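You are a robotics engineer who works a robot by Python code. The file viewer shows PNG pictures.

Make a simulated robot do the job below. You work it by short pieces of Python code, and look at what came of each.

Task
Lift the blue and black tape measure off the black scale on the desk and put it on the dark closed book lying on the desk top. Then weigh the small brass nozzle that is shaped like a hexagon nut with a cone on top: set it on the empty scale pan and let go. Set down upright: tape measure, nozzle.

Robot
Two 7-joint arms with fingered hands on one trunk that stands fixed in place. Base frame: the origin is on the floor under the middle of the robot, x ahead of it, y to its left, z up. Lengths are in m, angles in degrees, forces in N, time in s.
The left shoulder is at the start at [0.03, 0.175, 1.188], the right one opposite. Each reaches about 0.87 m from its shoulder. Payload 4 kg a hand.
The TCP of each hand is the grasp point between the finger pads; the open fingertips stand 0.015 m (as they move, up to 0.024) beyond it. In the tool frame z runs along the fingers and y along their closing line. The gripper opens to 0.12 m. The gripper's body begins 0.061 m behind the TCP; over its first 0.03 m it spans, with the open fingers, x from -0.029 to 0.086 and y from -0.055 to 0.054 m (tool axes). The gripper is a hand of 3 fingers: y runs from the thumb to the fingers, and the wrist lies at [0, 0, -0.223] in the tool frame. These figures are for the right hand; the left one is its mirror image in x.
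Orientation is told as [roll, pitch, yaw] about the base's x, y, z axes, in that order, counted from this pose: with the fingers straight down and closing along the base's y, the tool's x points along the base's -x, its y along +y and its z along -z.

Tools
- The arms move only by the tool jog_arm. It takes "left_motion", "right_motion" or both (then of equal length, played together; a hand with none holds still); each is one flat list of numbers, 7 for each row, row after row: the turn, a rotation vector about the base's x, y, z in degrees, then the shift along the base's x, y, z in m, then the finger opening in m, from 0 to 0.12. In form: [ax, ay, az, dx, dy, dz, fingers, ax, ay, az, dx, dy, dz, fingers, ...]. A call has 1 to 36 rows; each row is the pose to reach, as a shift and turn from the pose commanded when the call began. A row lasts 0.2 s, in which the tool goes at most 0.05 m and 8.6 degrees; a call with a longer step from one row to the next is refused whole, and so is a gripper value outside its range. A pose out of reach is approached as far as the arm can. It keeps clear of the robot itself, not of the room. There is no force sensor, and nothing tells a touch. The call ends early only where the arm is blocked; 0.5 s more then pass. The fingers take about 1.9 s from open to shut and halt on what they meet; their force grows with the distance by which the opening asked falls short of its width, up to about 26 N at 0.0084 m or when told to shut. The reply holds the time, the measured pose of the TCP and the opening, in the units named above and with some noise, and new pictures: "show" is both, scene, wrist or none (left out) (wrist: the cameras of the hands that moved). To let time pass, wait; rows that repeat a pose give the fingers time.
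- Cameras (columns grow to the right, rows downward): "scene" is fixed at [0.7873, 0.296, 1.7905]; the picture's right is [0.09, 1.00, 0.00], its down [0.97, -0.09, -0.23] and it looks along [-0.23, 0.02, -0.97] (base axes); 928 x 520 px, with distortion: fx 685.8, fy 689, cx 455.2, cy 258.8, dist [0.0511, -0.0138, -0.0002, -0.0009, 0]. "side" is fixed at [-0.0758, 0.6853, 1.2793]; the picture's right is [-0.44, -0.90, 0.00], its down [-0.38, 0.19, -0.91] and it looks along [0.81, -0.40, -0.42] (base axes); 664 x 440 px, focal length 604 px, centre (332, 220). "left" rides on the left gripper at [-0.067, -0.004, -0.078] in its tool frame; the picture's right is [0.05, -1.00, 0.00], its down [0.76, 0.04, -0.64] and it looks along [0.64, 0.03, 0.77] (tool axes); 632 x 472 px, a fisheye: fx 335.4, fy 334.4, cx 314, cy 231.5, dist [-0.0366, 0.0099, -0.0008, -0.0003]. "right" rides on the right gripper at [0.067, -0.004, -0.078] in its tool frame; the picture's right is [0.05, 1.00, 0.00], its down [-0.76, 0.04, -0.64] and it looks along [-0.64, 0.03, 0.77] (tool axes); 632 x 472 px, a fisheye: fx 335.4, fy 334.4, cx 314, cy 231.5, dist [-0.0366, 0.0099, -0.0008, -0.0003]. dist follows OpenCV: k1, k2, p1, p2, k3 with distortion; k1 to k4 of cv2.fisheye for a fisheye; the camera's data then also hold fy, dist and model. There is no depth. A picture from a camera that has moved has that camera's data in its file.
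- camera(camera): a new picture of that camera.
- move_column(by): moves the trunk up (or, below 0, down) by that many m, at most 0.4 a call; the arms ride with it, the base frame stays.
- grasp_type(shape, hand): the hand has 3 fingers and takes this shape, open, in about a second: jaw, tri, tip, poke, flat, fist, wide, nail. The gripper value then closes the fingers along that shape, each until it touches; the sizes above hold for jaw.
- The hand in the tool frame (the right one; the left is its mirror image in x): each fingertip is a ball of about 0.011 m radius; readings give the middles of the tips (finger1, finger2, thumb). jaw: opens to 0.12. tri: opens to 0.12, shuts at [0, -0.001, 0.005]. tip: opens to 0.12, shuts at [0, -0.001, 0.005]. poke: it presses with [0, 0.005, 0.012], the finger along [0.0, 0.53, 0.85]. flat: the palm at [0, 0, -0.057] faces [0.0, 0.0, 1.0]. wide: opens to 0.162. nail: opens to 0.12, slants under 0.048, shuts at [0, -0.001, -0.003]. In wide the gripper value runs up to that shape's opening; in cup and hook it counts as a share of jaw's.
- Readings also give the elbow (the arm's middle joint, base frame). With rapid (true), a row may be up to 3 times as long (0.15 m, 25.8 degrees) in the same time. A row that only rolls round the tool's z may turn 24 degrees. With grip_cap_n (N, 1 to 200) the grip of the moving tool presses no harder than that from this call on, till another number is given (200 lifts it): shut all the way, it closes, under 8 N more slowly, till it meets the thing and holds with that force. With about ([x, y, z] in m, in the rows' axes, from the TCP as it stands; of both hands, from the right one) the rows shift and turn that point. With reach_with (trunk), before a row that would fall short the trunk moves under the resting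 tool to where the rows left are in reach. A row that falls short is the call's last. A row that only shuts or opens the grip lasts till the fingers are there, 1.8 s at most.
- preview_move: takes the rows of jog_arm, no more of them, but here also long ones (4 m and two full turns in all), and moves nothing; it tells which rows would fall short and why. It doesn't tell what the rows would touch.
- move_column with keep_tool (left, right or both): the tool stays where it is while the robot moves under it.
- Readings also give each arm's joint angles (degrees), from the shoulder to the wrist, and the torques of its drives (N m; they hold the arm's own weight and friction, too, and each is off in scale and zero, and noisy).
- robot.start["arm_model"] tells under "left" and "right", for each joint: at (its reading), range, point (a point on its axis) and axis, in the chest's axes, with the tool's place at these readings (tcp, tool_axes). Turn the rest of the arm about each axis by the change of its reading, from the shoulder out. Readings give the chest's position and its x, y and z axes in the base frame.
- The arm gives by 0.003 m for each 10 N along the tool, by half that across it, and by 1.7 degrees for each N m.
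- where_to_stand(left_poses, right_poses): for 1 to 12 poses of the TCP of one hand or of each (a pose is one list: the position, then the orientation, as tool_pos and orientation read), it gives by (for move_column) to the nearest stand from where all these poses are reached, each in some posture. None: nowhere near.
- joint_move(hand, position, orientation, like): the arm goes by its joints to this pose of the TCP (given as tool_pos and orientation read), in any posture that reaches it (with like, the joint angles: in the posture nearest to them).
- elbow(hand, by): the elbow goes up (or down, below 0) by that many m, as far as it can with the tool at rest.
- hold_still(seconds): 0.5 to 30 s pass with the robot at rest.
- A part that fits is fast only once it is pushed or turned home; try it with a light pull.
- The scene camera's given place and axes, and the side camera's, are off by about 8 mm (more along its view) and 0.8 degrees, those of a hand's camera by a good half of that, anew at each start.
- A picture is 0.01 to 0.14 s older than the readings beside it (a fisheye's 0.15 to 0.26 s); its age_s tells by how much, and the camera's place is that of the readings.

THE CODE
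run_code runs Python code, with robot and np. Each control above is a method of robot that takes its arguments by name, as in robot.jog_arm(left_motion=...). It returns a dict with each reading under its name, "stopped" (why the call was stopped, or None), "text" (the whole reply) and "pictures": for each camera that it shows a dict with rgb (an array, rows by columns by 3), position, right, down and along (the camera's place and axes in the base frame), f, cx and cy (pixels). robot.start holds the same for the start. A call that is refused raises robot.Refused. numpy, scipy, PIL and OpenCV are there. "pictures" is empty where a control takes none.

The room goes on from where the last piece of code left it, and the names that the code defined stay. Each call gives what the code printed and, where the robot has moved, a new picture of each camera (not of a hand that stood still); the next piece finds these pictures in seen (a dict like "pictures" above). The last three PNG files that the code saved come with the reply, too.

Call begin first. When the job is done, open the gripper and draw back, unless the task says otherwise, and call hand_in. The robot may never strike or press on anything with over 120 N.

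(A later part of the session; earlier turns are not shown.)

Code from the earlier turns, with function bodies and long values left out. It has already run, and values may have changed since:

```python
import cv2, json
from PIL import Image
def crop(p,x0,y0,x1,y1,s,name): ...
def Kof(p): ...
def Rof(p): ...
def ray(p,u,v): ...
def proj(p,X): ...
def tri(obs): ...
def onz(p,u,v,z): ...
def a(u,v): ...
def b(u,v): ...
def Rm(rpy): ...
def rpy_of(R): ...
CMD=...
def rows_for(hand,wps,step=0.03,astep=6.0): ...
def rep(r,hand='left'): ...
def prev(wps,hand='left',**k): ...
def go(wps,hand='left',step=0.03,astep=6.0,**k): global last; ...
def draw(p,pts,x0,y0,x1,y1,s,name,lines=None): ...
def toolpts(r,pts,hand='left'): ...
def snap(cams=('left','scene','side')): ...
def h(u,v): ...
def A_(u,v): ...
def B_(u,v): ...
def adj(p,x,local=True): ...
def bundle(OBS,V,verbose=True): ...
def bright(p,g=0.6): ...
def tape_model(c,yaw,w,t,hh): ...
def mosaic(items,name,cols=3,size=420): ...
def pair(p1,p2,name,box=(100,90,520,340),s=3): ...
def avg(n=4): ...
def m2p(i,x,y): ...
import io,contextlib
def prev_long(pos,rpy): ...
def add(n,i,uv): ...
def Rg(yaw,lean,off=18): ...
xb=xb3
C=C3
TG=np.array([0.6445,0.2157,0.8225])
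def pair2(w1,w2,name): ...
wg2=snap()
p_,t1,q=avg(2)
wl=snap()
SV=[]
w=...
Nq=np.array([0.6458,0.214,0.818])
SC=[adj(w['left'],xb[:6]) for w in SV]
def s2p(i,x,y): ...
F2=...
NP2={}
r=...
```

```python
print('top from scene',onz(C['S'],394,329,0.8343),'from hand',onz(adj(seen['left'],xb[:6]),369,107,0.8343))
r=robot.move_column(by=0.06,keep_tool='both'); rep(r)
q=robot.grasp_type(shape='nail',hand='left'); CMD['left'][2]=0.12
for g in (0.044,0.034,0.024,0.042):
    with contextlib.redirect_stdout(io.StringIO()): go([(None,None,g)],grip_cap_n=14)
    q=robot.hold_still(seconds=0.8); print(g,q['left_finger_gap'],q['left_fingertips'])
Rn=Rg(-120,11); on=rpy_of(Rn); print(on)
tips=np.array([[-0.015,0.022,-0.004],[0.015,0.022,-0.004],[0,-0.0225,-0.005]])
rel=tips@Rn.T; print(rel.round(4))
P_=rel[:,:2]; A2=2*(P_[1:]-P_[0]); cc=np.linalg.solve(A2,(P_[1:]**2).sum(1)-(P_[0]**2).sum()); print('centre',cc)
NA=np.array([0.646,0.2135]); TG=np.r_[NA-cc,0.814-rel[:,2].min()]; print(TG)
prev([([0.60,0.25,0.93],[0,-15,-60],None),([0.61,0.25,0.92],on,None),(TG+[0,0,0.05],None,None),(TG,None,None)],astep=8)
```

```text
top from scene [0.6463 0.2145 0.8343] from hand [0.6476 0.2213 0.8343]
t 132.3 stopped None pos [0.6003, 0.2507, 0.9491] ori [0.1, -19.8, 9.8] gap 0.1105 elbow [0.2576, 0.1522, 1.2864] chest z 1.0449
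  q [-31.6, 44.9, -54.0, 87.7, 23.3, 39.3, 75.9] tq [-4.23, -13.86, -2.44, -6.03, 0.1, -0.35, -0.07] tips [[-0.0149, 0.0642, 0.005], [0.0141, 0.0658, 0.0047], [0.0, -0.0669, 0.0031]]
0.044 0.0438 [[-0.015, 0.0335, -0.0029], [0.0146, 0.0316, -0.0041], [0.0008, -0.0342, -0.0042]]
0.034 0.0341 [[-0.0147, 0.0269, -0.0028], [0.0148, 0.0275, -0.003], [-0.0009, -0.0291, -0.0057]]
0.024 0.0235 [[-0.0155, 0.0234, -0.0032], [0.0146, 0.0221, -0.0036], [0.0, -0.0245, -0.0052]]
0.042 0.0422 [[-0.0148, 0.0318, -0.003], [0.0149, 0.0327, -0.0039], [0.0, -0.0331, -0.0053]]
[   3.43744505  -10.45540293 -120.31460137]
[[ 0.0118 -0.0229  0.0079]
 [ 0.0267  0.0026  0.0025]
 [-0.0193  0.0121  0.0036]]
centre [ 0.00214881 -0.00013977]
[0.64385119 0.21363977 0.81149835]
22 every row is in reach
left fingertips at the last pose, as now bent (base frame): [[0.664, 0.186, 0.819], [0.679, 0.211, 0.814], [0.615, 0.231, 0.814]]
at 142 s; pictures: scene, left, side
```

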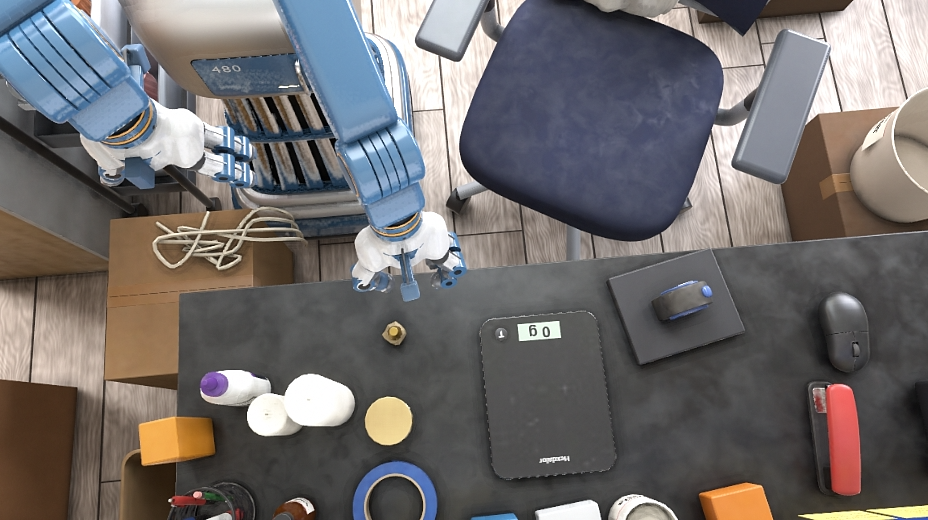

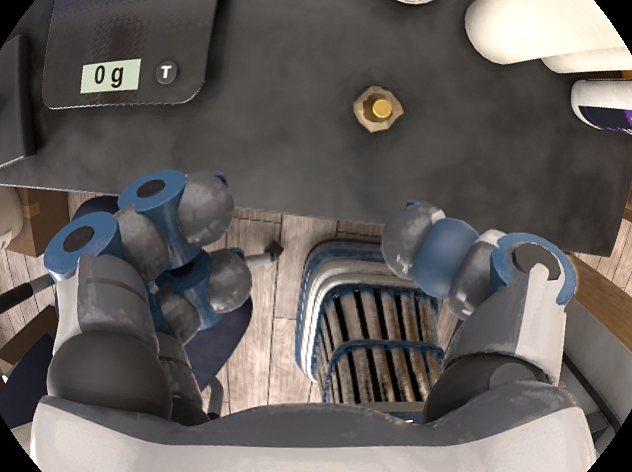

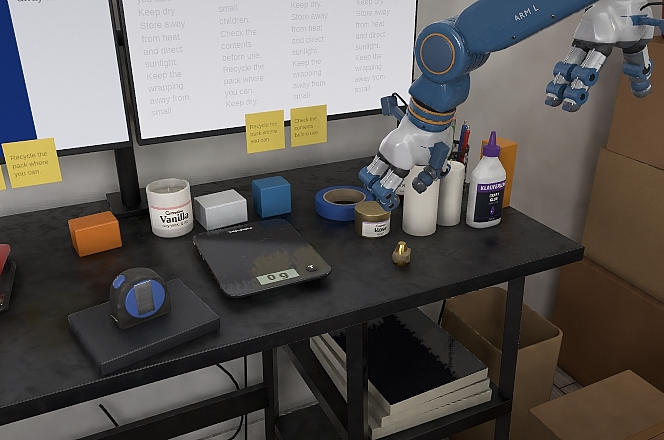

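```python
r=go([([0.60,0.25,0.93],[0,-15,-60],0.046),([0.61,0.25,0.92],on,None),(TG+[0,0,0.07],None,None,0.02),(TG+[0,0,0.04],None,None,0.01)],astep=7)
def aim(name='a.png',ztop=0.8343):
    w=snap(); q=robot.hold_still(seconds=0.5); w['r']=q
    pc=adj(w['left'],xb[:6]); tp=toolpts(q,q['left_fingertips'])
    top=np.r_[NA,ztop]
    draw(bright(pc,.7),list(tp)+[top],150,110,470,330,4,name,[[top+(NP2[k]-NP2['top']) for k in 'ABCDEGA']])
    return w,pc
def topat(pc,x,y,z=0.8343): return onz(pc,150+(x+.5)/4-.5,110+(y+.5)/4-.5,z)
w,pc=aim()
```

```text
t 147.8 stopped None pos [0.6436, 0.2131, 0.8507] ori [3.4, -10.5, -120.3] gap 0.0452 elbow [0.3519, 0.2237, 1.1294] chest z 1.045
  q [2.0, 67.1, -13.0, 39.0, 2.6, 75.5, -37.5] tq [-5.1, -20.21, 0.76, -5.81, 0.31, -0.03, -0.17] tips [[-0.0139, 0.0322, -0.0031], [0.0154, 0.0336, -0.0028], [0.0001, -0.0351, -0.0039]]
at 149 s; pictures: scene, left, side, a.png
```

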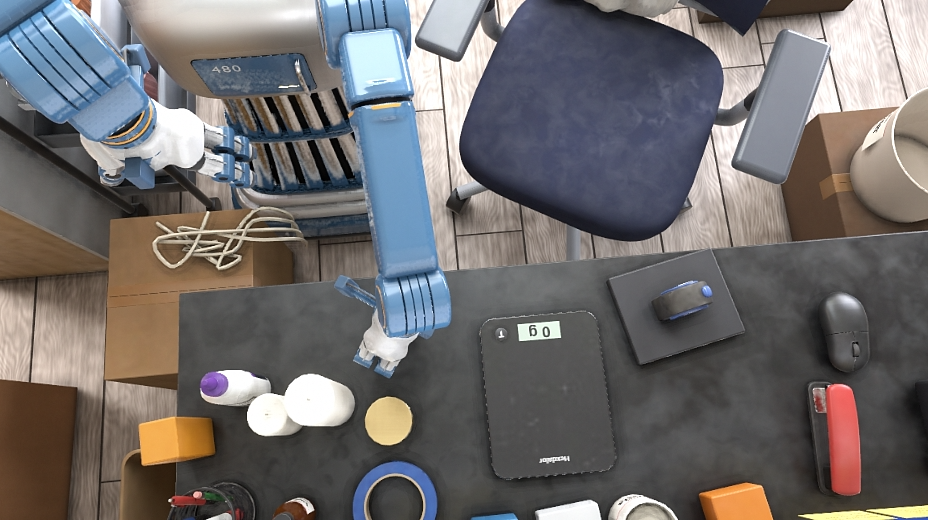

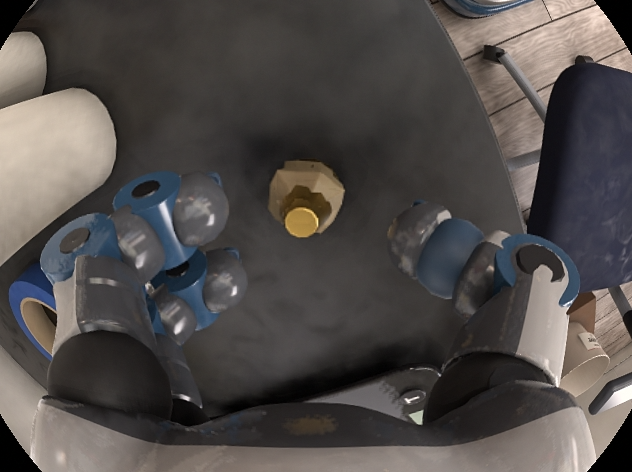

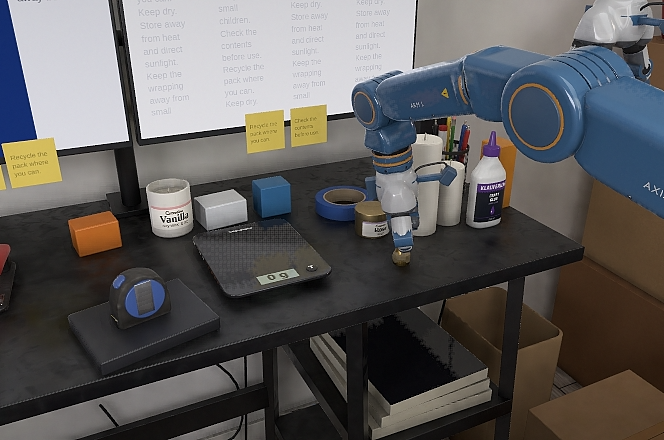

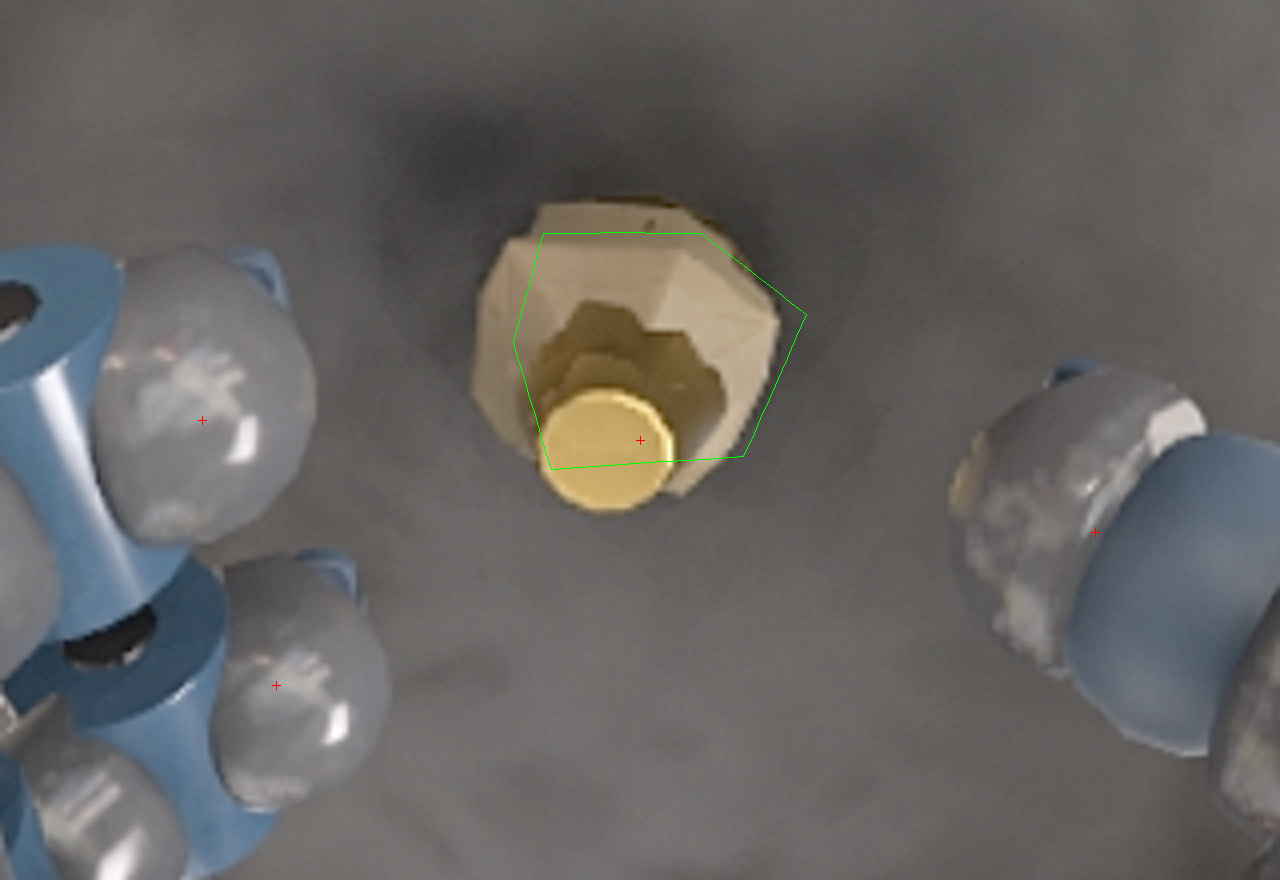

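```python
X=topat(pc,607,450); print(X)
NA=X[:2].copy(); TG=np.r_[NA-cc,0.8115]
r=go([(TG+[0,0,0.04],None,None),(TG+[0,0,0.009],None,None,0.007)])
p_,t0,q=avg(2); print(p_,t0)
w,pc=aim()
```

```text
[0.6491 0.2128 0.8343]
t 150.5 stopped None pos [0.6475, 0.2139, 0.8211] ori [3.4, -10.4, -120.3] gap 0.0452 elbow [0.3545, 0.2264, 1.1074] chest z 1.045
  q [3.2, 70.7, -12.7, 37.1, 2.6, 73.7, -37.9] tq [-5.44, -19.92, 0.52, -6.0, 0.31, 0.16, -0.08] tips [[-0.0139, 0.0322, -0.0031], [0.0154, 0.0336, -0.0028], [0.0001, -0.0351, -0.0039]]
[   0.6474    0.2139    0.8212    3.4     -10.4    -120.3   ] [ -5.34 -20.54   0.74  -5.81   0.32   0.06  -0.12]
at 152 s; pictures: scene, left, side, a.png
```

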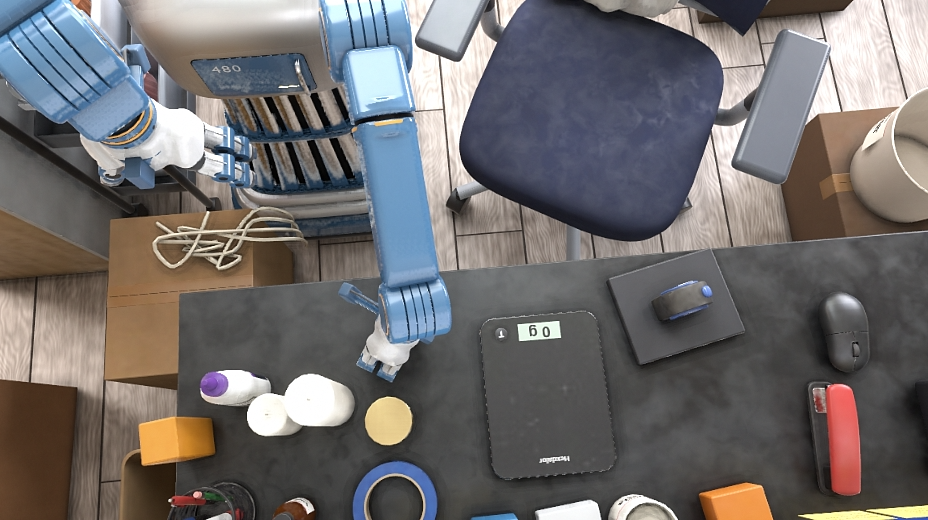

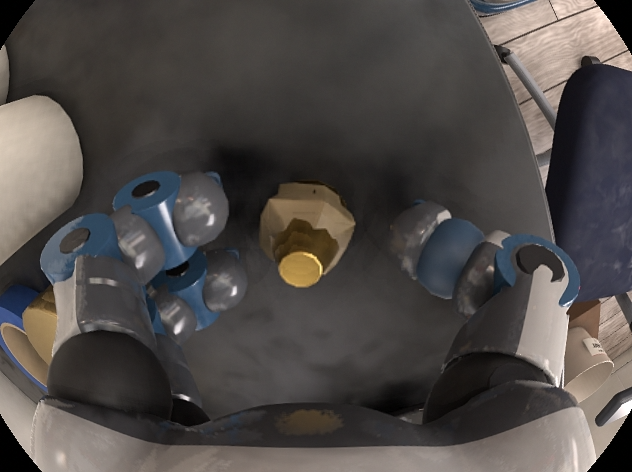

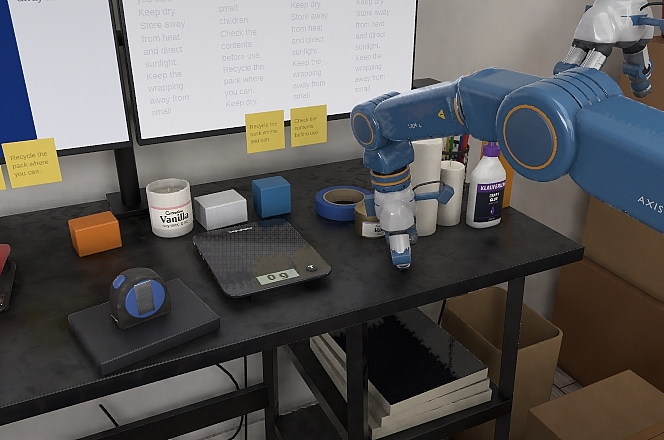

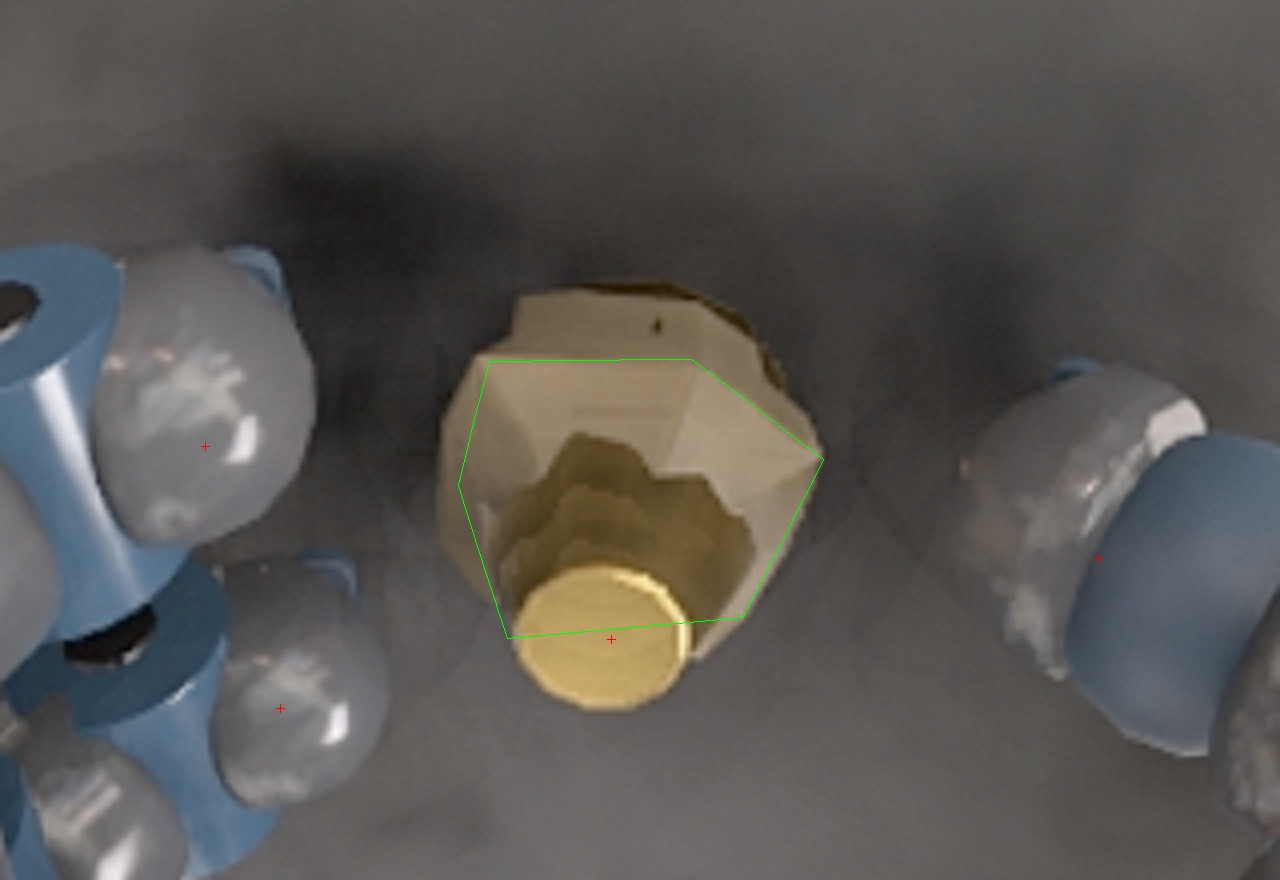

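```python
print(q['right_tool_pos'])
for z in (0.8165,0.815,0.8135,0.812,0.811,0.810,0.809,0.808,0.807):
    with contextlib.redirect_stdout(io.StringIO()): r=go([([TG[0],TG[1],z],None,None,0.005)])
    p_,t_,q=avg(2); print(z,p_,t_)
    if t_[1]-t0[1]>1.0: print('touch'); break
print(toolpts(q,q['left_fingertips']))
w,pc=aim()
```

```text
[0.4892, 0.012, 1.0902]
0.8165 [   0.6474    0.2138    0.8172    3.4     -10.4    -120.3   ] [ -5.52 -20.7    0.73  -5.94   0.32   0.1   -0.11]
0.815 [   0.6475    0.2132    0.8152    3.4     -10.4    -120.3   ] [ -5.56 -20.56   0.77  -5.92   0.32   0.06  -0.1 ]
0.8135 [   0.6469    0.2145    0.8124    3.4     -10.4    -120.3   ] [ -5.42 -20.56   0.79  -5.92   0.3    0.07  -0.09]
0.812 [   0.648     0.2122    0.8124    3.4     -10.4    -120.3   ] [ -5.16 -19.31   0.58  -5.32   0.26   0.02  -0.12]
touch
[[0.66915171 0.18505148 0.81973121]
 [0.68489379 0.20918556 0.81422911]
 [0.6181425  0.2298474  0.81434919]]
at 160 s; pictures: scene, left, side, a.png
```

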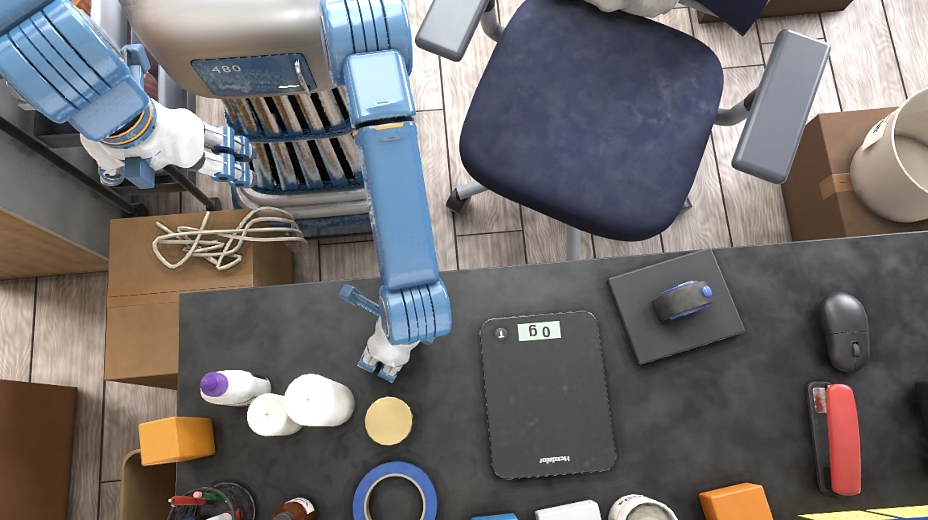

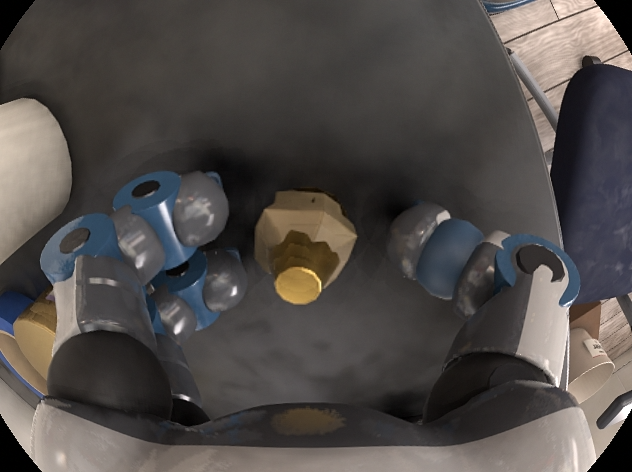

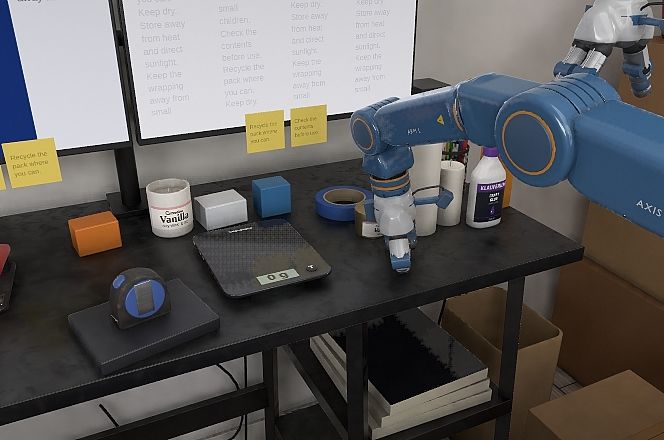

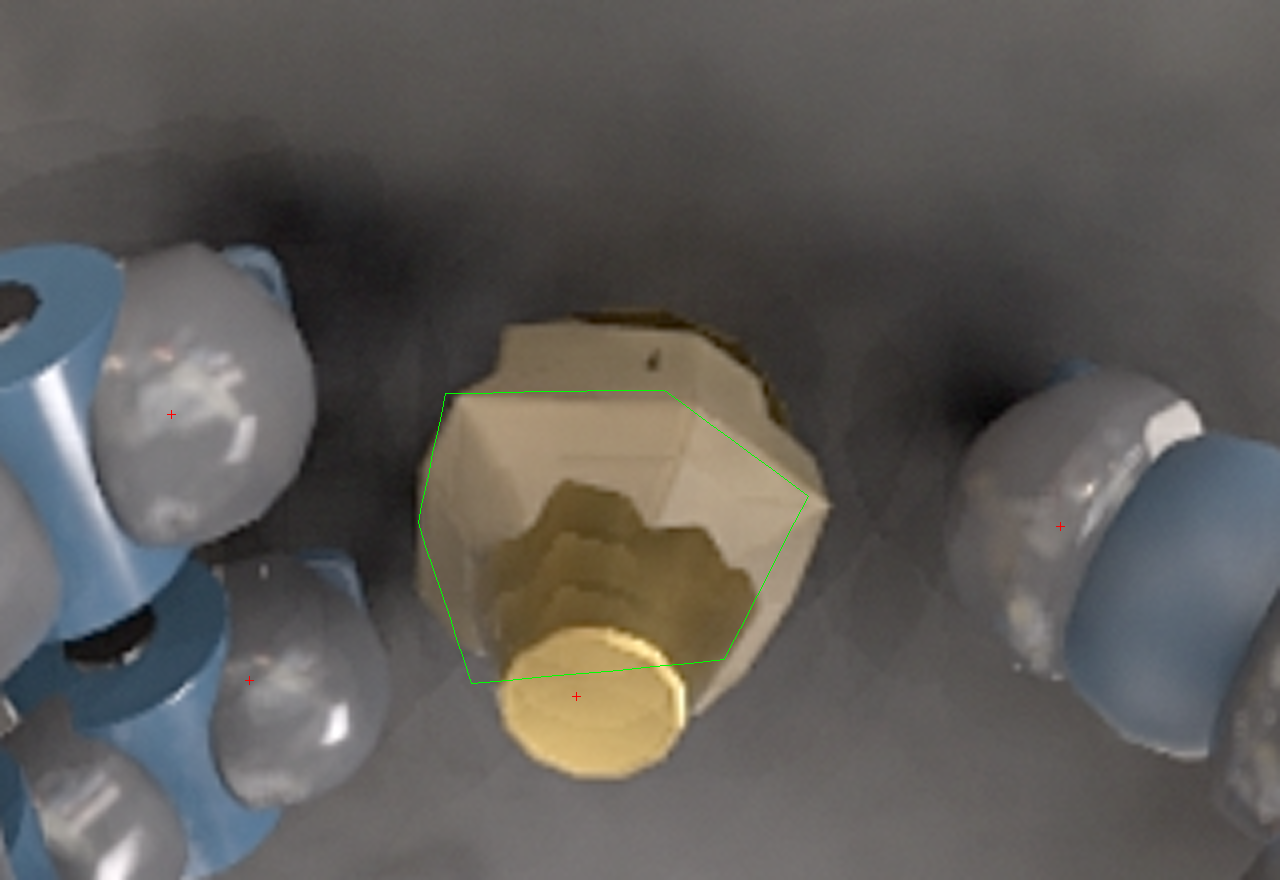

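```python
w0=w
r=go([(None,None,0.038),(None,None,0.033),(None,None,0.029),(None,None,0.025),(None,None,0.02),(None,None,0.01),(None,None,0.0)],grip_cap_n=12)
for i in range(3):
    q=robot.hold_still(seconds=0.7); print(q['left_finger_gap'],q['left_fingertips'],q['left_joint torques'],q['left_tool_pos'])
wg=snap(); wg['r']=q
pair2(w0,wg,'a.png')
```

```text
t 163.6 stopped None pos [0.6483, 0.2122, 0.8119] ori [3.5, -10.3, -120.4] gap 0.0206 elbow [0.3569, 0.224, 1.1034] chest z 1.045
  q [3.5, 71.6, -12.6, 36.5, 2.6, 73.2, -38.1] tq [-5.41, -20.24, 0.62, -5.5, 0.25, 0.11, -0.1] tips [[-0.0149, 0.0201, -0.004], [0.0166, 0.0209, -0.0032], [0.0003, -0.0215, -0.0051]]
0.0195 [[-0.0164, 0.019, -0.0038], [0.0166, 0.0209, -0.0032], [0.0, -0.02, -0.0059]] [-5.19, -20.04, 0.51, -5.07, 0.21, 0.13, -0.1] [0.6483, 0.2122, 0.8122]
0.019 [[-0.0161, 0.0191, -0.0051], [0.0166, 0.0209, -0.0032], [-0.0004, -0.0192, -0.0057]] [-5.21, -19.76, 0.28, -5.23, 0.18, 0.06, -0.12] [0.6482, 0.2122, 0.8122]
0.0189 [[-0.0152, 0.0178, -0.0043], [0.0166, 0.0209, -0.0032], [-0.0004, -0.0192, -0.0057]] [-5.3, -19.56, 0.59, -5.36, 0.23, 0.1, -0.09] [0.6483, 0.2123, 0.8122]
at 166 s; pictures: scene, left, side, a.png
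```

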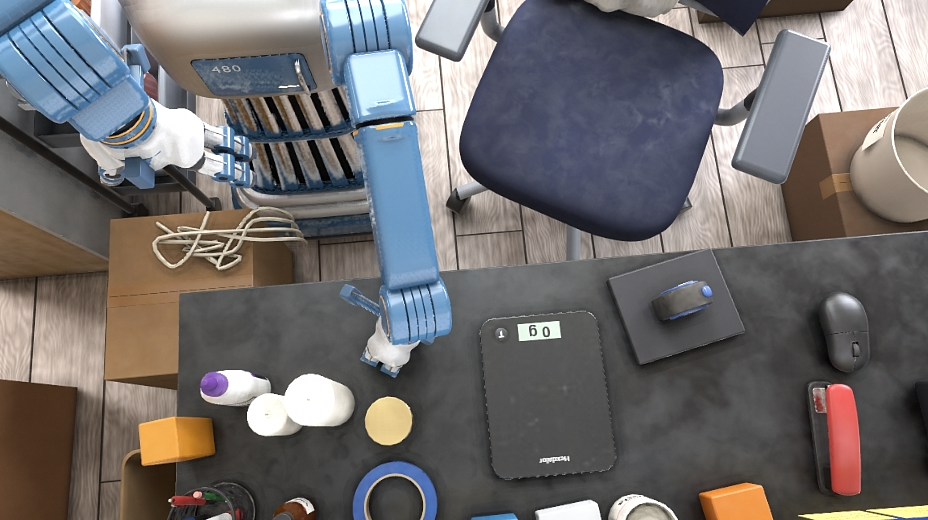

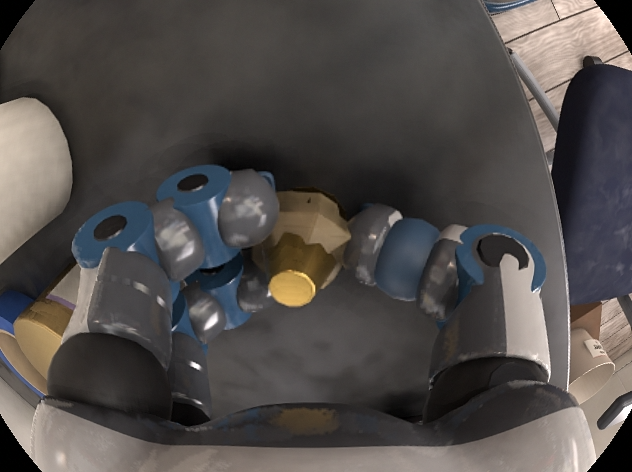

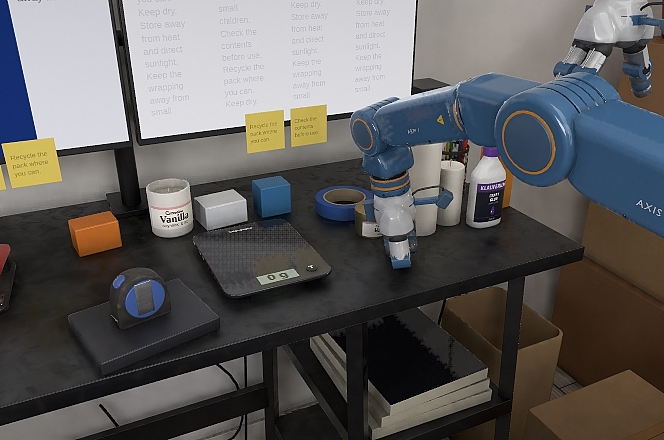

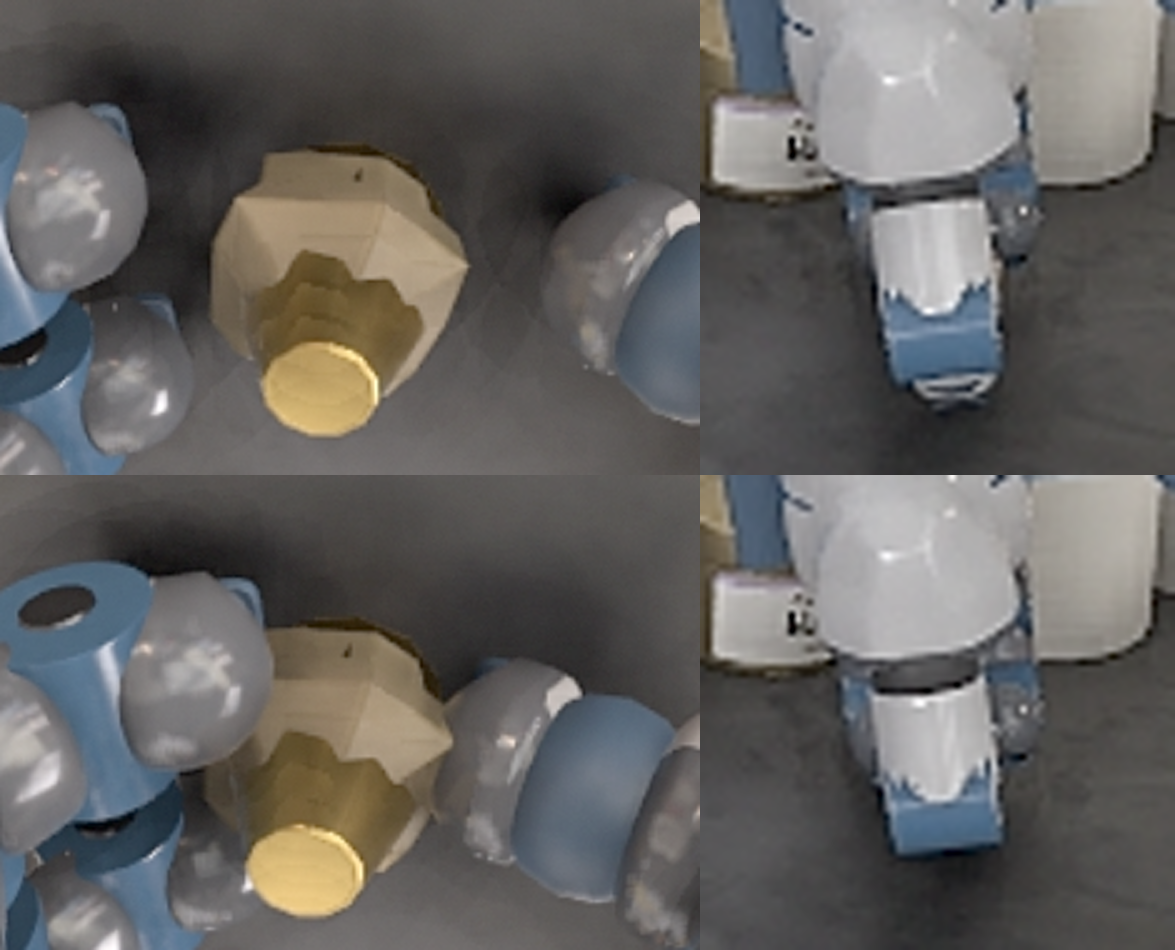

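```python
r=go([([TG[0],TG[1],0.821],None,None,0.005)])
for i in range(2):
    q=robot.hold_still(seconds=0.5); print(q['left_finger_gap'],q['left_fingertips'],q['left_joint torques'],q['left_tool_pos'])
wl=snap(); wl['r']=q
pair2(wg,wl,'a.png')
```

```text
t 166.8 stopped None pos [0.6474, 0.2142, 0.8193] ori [3.5, -10.4, -120.3] gap 0.0179 elbow [0.355, 0.2279, 1.1085] chest z 1.045
  q [3.2, 70.8, -12.6, 36.8, 2.5, 73.8, -37.9] tq [-5.67, -20.41, 0.79, -5.91, 0.3, 0.18, -0.09] tips [[-0.0145, 0.0186, -0.0039], [0.016, 0.0208, -0.0022], [-0.0004, -0.0192, -0.0057]]
0.0179 [[-0.0154, 0.0185, -0.0037], [0.016, 0.0208, -0.0022], [-0.0004, -0.0192, -0.0057]] [-5.5, -20.32, 0.73, -6.1, 0.33, 0.09, -0.1] [0.6474, 0.2142, 0.8192]
0.0178 [[-0.0154, 0.0185, -0.0037], [0.0155, 0.0216, -0.0027], [-0.0004, -0.0192, -0.0057]] [-5.55, -20.74, 0.65, -6.07, 0.3, 0.06, -0.11] [0.6474, 0.2142, 0.8192]
at 168 s; pictures: scene, left, side, a.png
```

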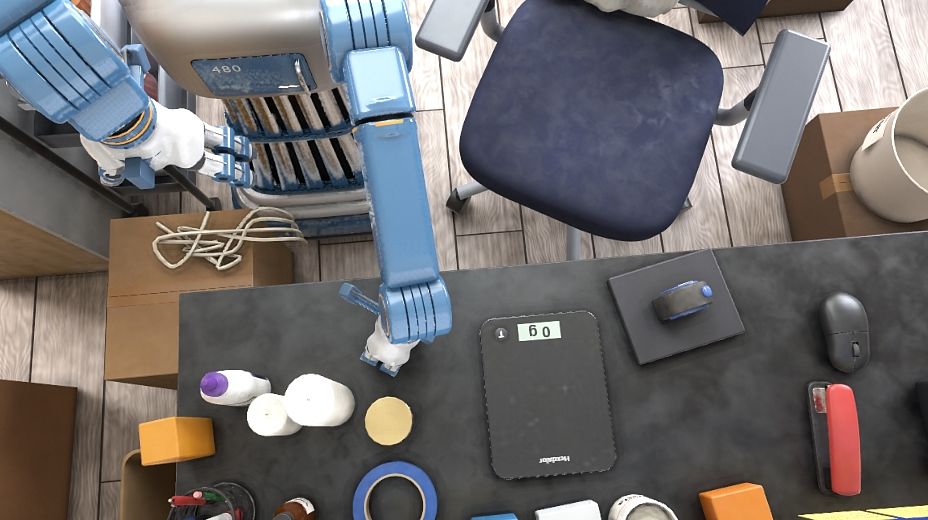

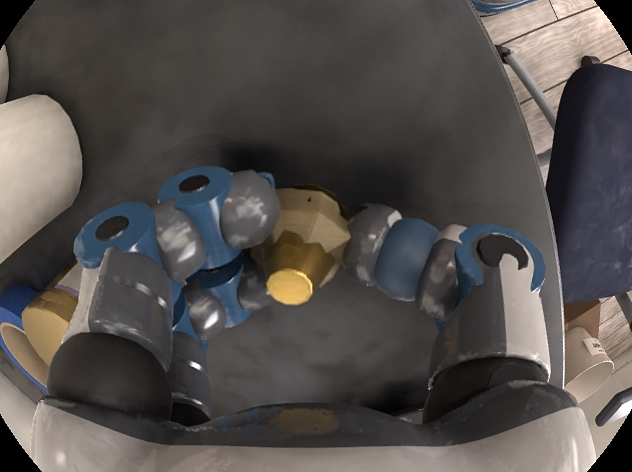

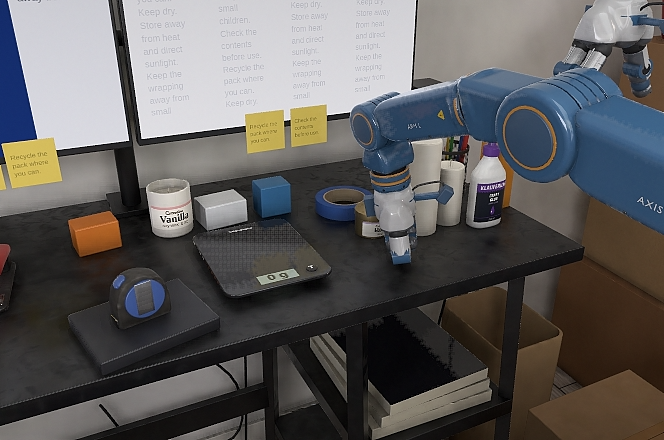

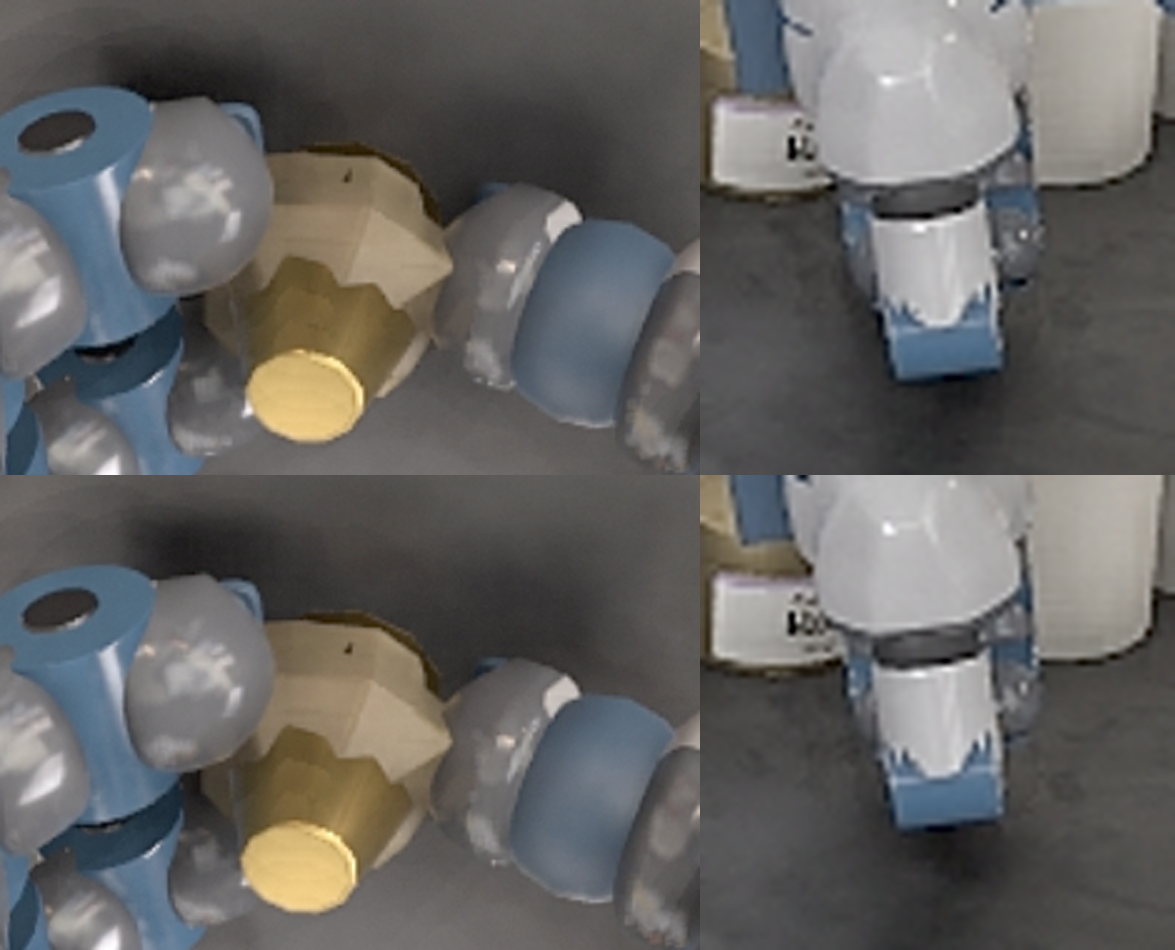

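```python
def topblob(p):
    im=p['rgb'][240:330,250:340].astype(int); hsv=cv2.cvtColor(p['rgb'][240:330,250:340],cv2.COLOR_RGB2HSV)
    val=hsv[...,2].astype(float); m=((hsv[...,1]>90)&(val>0.78*np.percentile(val[hsv[...,1]>90],90))).astype(np.uint8)
    m=cv2.morphologyEx(m,cv2.MORPH_OPEN,np.ones((5,5),np.uint8))
    n,lab,st_,cen=cv2.connectedComponentsWithStats(m); k=1+np.argmax(st_[1:,4]); return (cen[k]+[250,240]).round(1),st_[k,4]
print(topblob(wg['left']),topblob(wl['left']))
for i in range(3):
    q=robot.hold_still(seconds=2); w=robot.camera(camera='left')['pictures']; print(q['clock'],q['left_finger_gap'],topblob(w['left']))
wm=snap(); pair2(wl,wm,'a.png')
for lean,d,ya in [(17,0.70,18),(18,0.705,18),(19,0.71,18),(20,0.715,18),(22,0.72,18),(23,0.725,18)]:
    p=[0.03+d*np.cos(np.radians(ya)),0.175+d*np.sin(np.radians(ya)),0.832]
    print(lean,d,np.round(p,3),prev_long(p,rpy_of(Rg(ya-18,lean)))[:110].replace('\n',' | '))
```

```text
(array([292. , 288.5]), np.int32(1208)) (array([290. , 286.9]), np.int32(1158))
170.3 0.018 (array([290.5, 287. ]), np.int32(1181))
172.3 0.0181 (array([292.1, 286.9]), np.int32(1188))
174.3 0.0177 (array([290.9, 283.6]), np.int32(1170))
17 0.7 [0.696 0.391 0.832] every row is in reach | left fingertips at the last pose, as now bent (base frame): [[0.71, 0.408, 0.843], [0.67
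18 0.705 [0.7   0.393 0.832] every row is in reach | left fingertips at the last pose, as now bent (base frame): [[0.714, 0.409, 0.843], [0.6
19 0.71 [0.705 0.394 0.832] every row is in reach | left fingertips at the last pose, as now bent (base frame): [[0.719, 0.411, 0.843], [0.6
20 0.715 [0.71  0.396 0.832] every row is in reach | left fingertips at the last pose, as now bent (base frame): [[0.723, 0.412, 0.844], [0.6
22 0.72 [0.715 0.397 0.832] every row is in reach | left fingertips at the last pose, as now bent (base frame): [[0.728, 0.413, 0.844], [0.6
23 0.725 [0.72  0.399 0.832] every row is in reach | left fingertips at the last pose, as now bent (base frame): [[0.732, 0.415, 0.845], [0.7
at 175 s; pictures: scene, side, a.png
```

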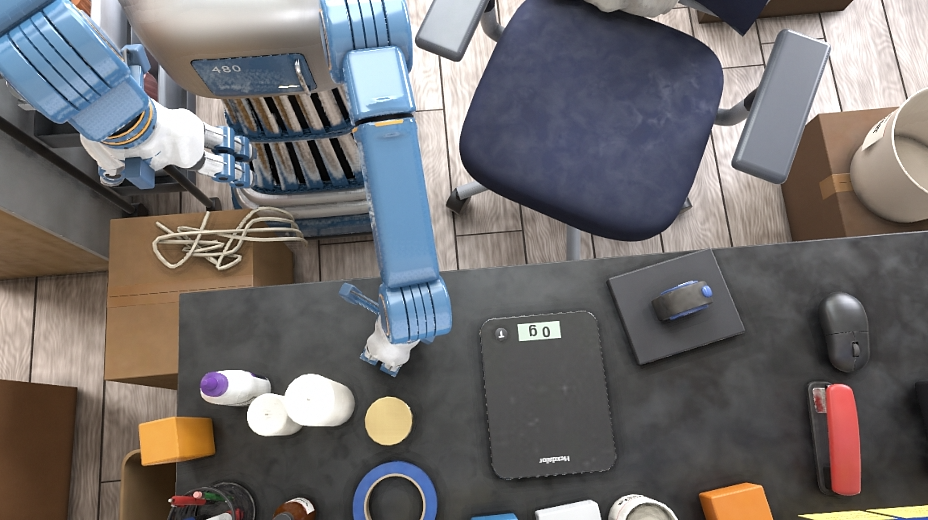

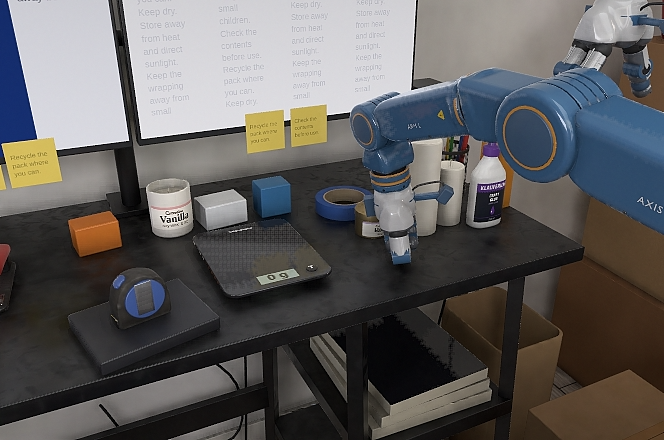

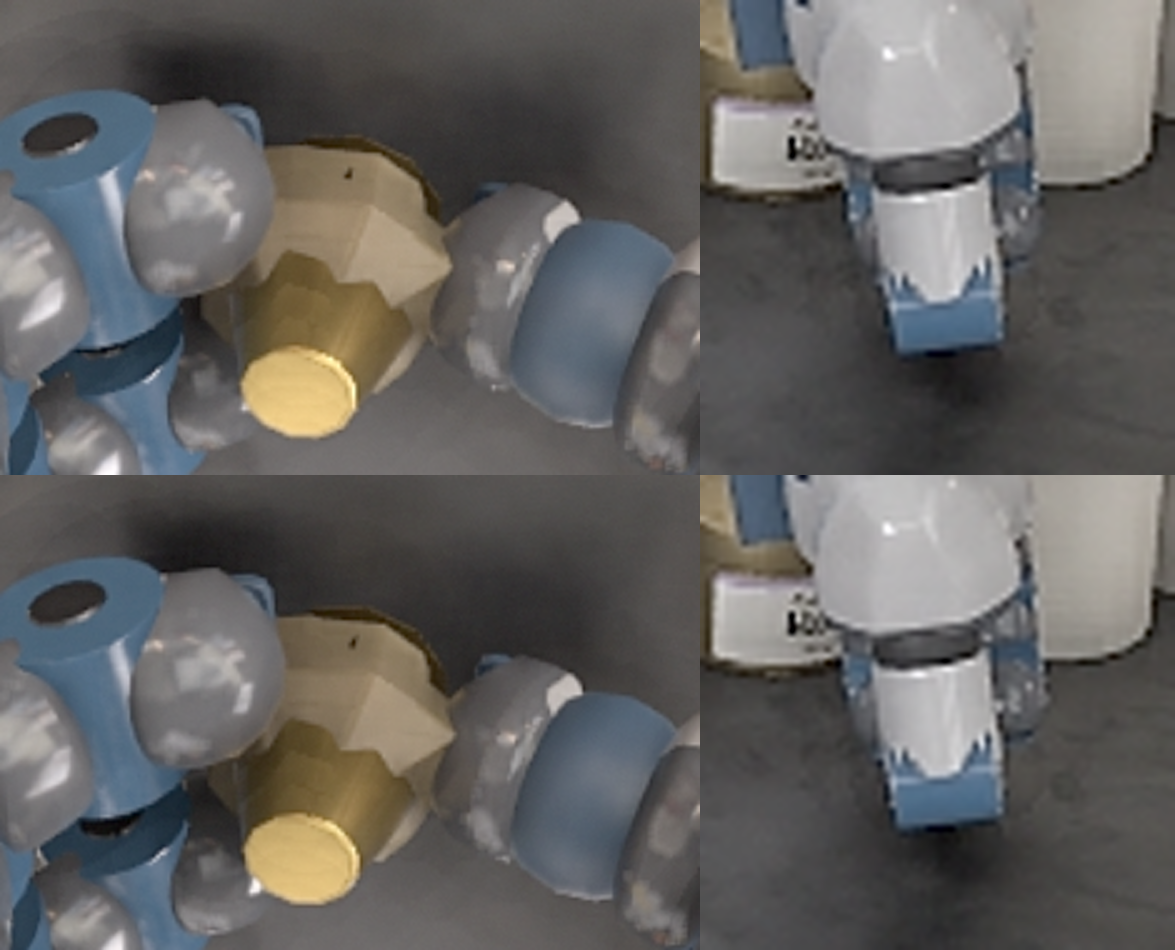

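```python
PL=np.array([0.714,0.396])
wps=[([TG[0],TG[1]+0.005,0.846],None,None,0.008),([0.652,0.275,0.848],rpy_of(Rg(-70,13)),None,0.015),([0.680,0.325,0.848],rpy_of(Rg(0,18)),None,0.015),([PL[0],PL[1],0.846],rpy_of(Rg(0,22)),None,0.012)]
prev(wps+[([PL[0],PL[1],0.828],None,None,0.005)],astep=7)
r=go(wps,astep=7)
wc=snap(); print(topblob(wc['left']))
pair(wm['left'],wc['left'],'a.png',box=(120,130,500,360),s=2)
```

```text
34 every row is in reach
left fingertips at the last pose, as now bent (base frame): [[0.727, 0.412, 0.84], [0.698, 0.416, 0.827], [0.713, 0.376, 0.83]]
t 181.4 stopped None pos [0.7147, 0.3956, 0.8433] ori [7.2, -20.9, -1.3] gap 0.0172 elbow [0.3492, 0.2596, 1.1013] chest z 1.049
  q [6.7, 71.8, -41.0, 32.1, 23.0, 52.6, 65.1] tq [-5.98, -21.59, -1.52, -6.16, 0.17, -0.6, -0.13] tips [[-0.0159, 0.0169, -0.0032], [0.0152, 0.0201, -0.0036], [-0.0004, -0.0192, -0.0057]]
(array([288. , 278.9]), np.int32(662))
at 182 s; pictures: scene, left, side, a.png
```

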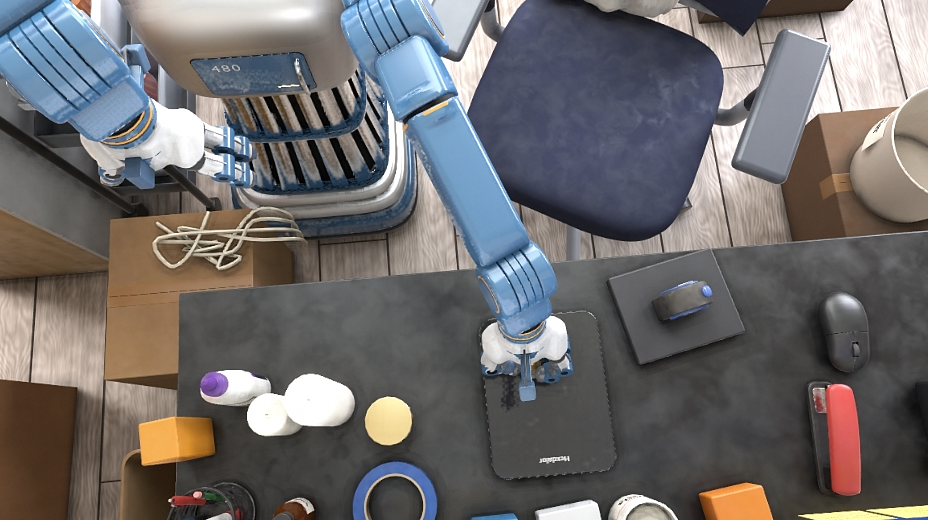

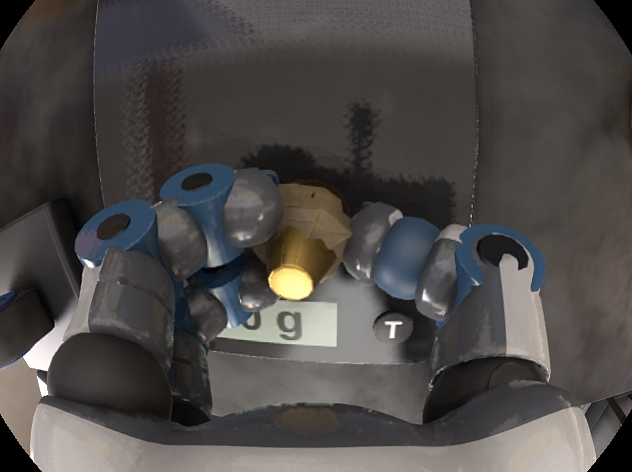

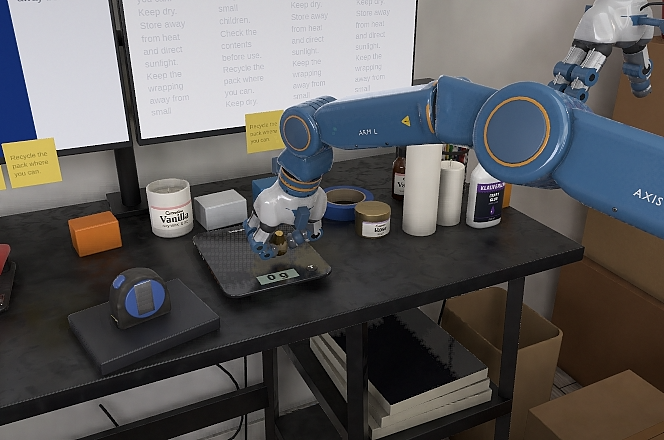

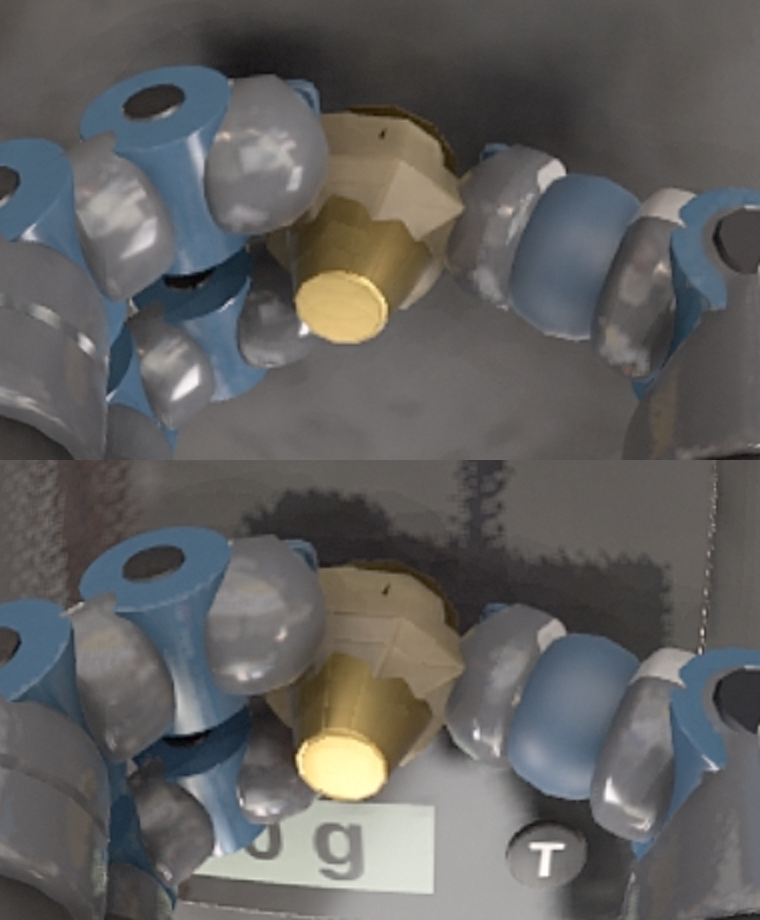

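```python
def disp(p): return cv2.resize(p['rgb'][262:292,250:310],None,fx=5,fy=5,interpolation=cv2.INTER_CUBIC)
p_,t0,q=avg(1); ims=[]
d0=robot.camera(camera='side')['pictures']['side']
for z in (0.840,0.8385,0.837,0.8355,0.834,0.833,0.832,0.831):
    with contextlib.redirect_stdout(io.StringIO()): r=go([([PL[0],PL[1],z],None,None,0.004)])
    q=robot.hold_still(seconds=0.5); d1=robot.camera(camera='side')['pictures']['side']
    a0=cv2.cvtColor(d0['rgb'][270:285,260:297],cv2.COLOR_RGB2GRAY).astype(float); a1=cv2.cvtColor(d1['rgb'][270:285,260:297],cv2.COLOR_RGB2GRAY).astype(float)
    cor=np.corrcoef(a0.ravel(),a1.ravel())[0,1]; ims.append(disp(d1))
    print(z,q['left_tool_pos'],q['left_finger_gap'],q['left_joint torques'],round(cor,3))
    if cor<0.9 or q['left_joint torques'][1]-t0[1]>1.3: break
Image.fromarray(np.vstack(ims)).save('a.png')
wd=snap(); pair(wc['left'],wd['left'],'b.png',box=(120,130,500,360),s=2)
```

```text
0.84 [0.7143, 0.3951, 0.8395] 0.0172 [-5.49, -21.27, -1.92, -6.27, 0.1, -0.52, -0.12] 0.983
0.8385 [0.7142, 0.3959, 0.8389] 0.0172 [-5.31, -21.02, -1.8, -6.39, 0.12, -0.5, -0.11] 0.975
0.837 [0.7141, 0.3969, 0.8363] 0.0172 [-5.79, -21.35, -1.74, -6.23, 0.13, -0.5, -0.07] 0.961
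0.8355 [0.7142, 0.3966, 0.8359] 0.0172 [-5.55, -21.18, -1.85, -6.36, 0.11, -0.51, -0.08] 0.947
0.834 [0.7146, 0.396, 0.833] 0.0181 [-5.49, -20.63, -1.51, -6.06, 0.11, -0.39, -0.1] 0.582
at 188 s; pictures: scene, left, side, a.png, b.png
```

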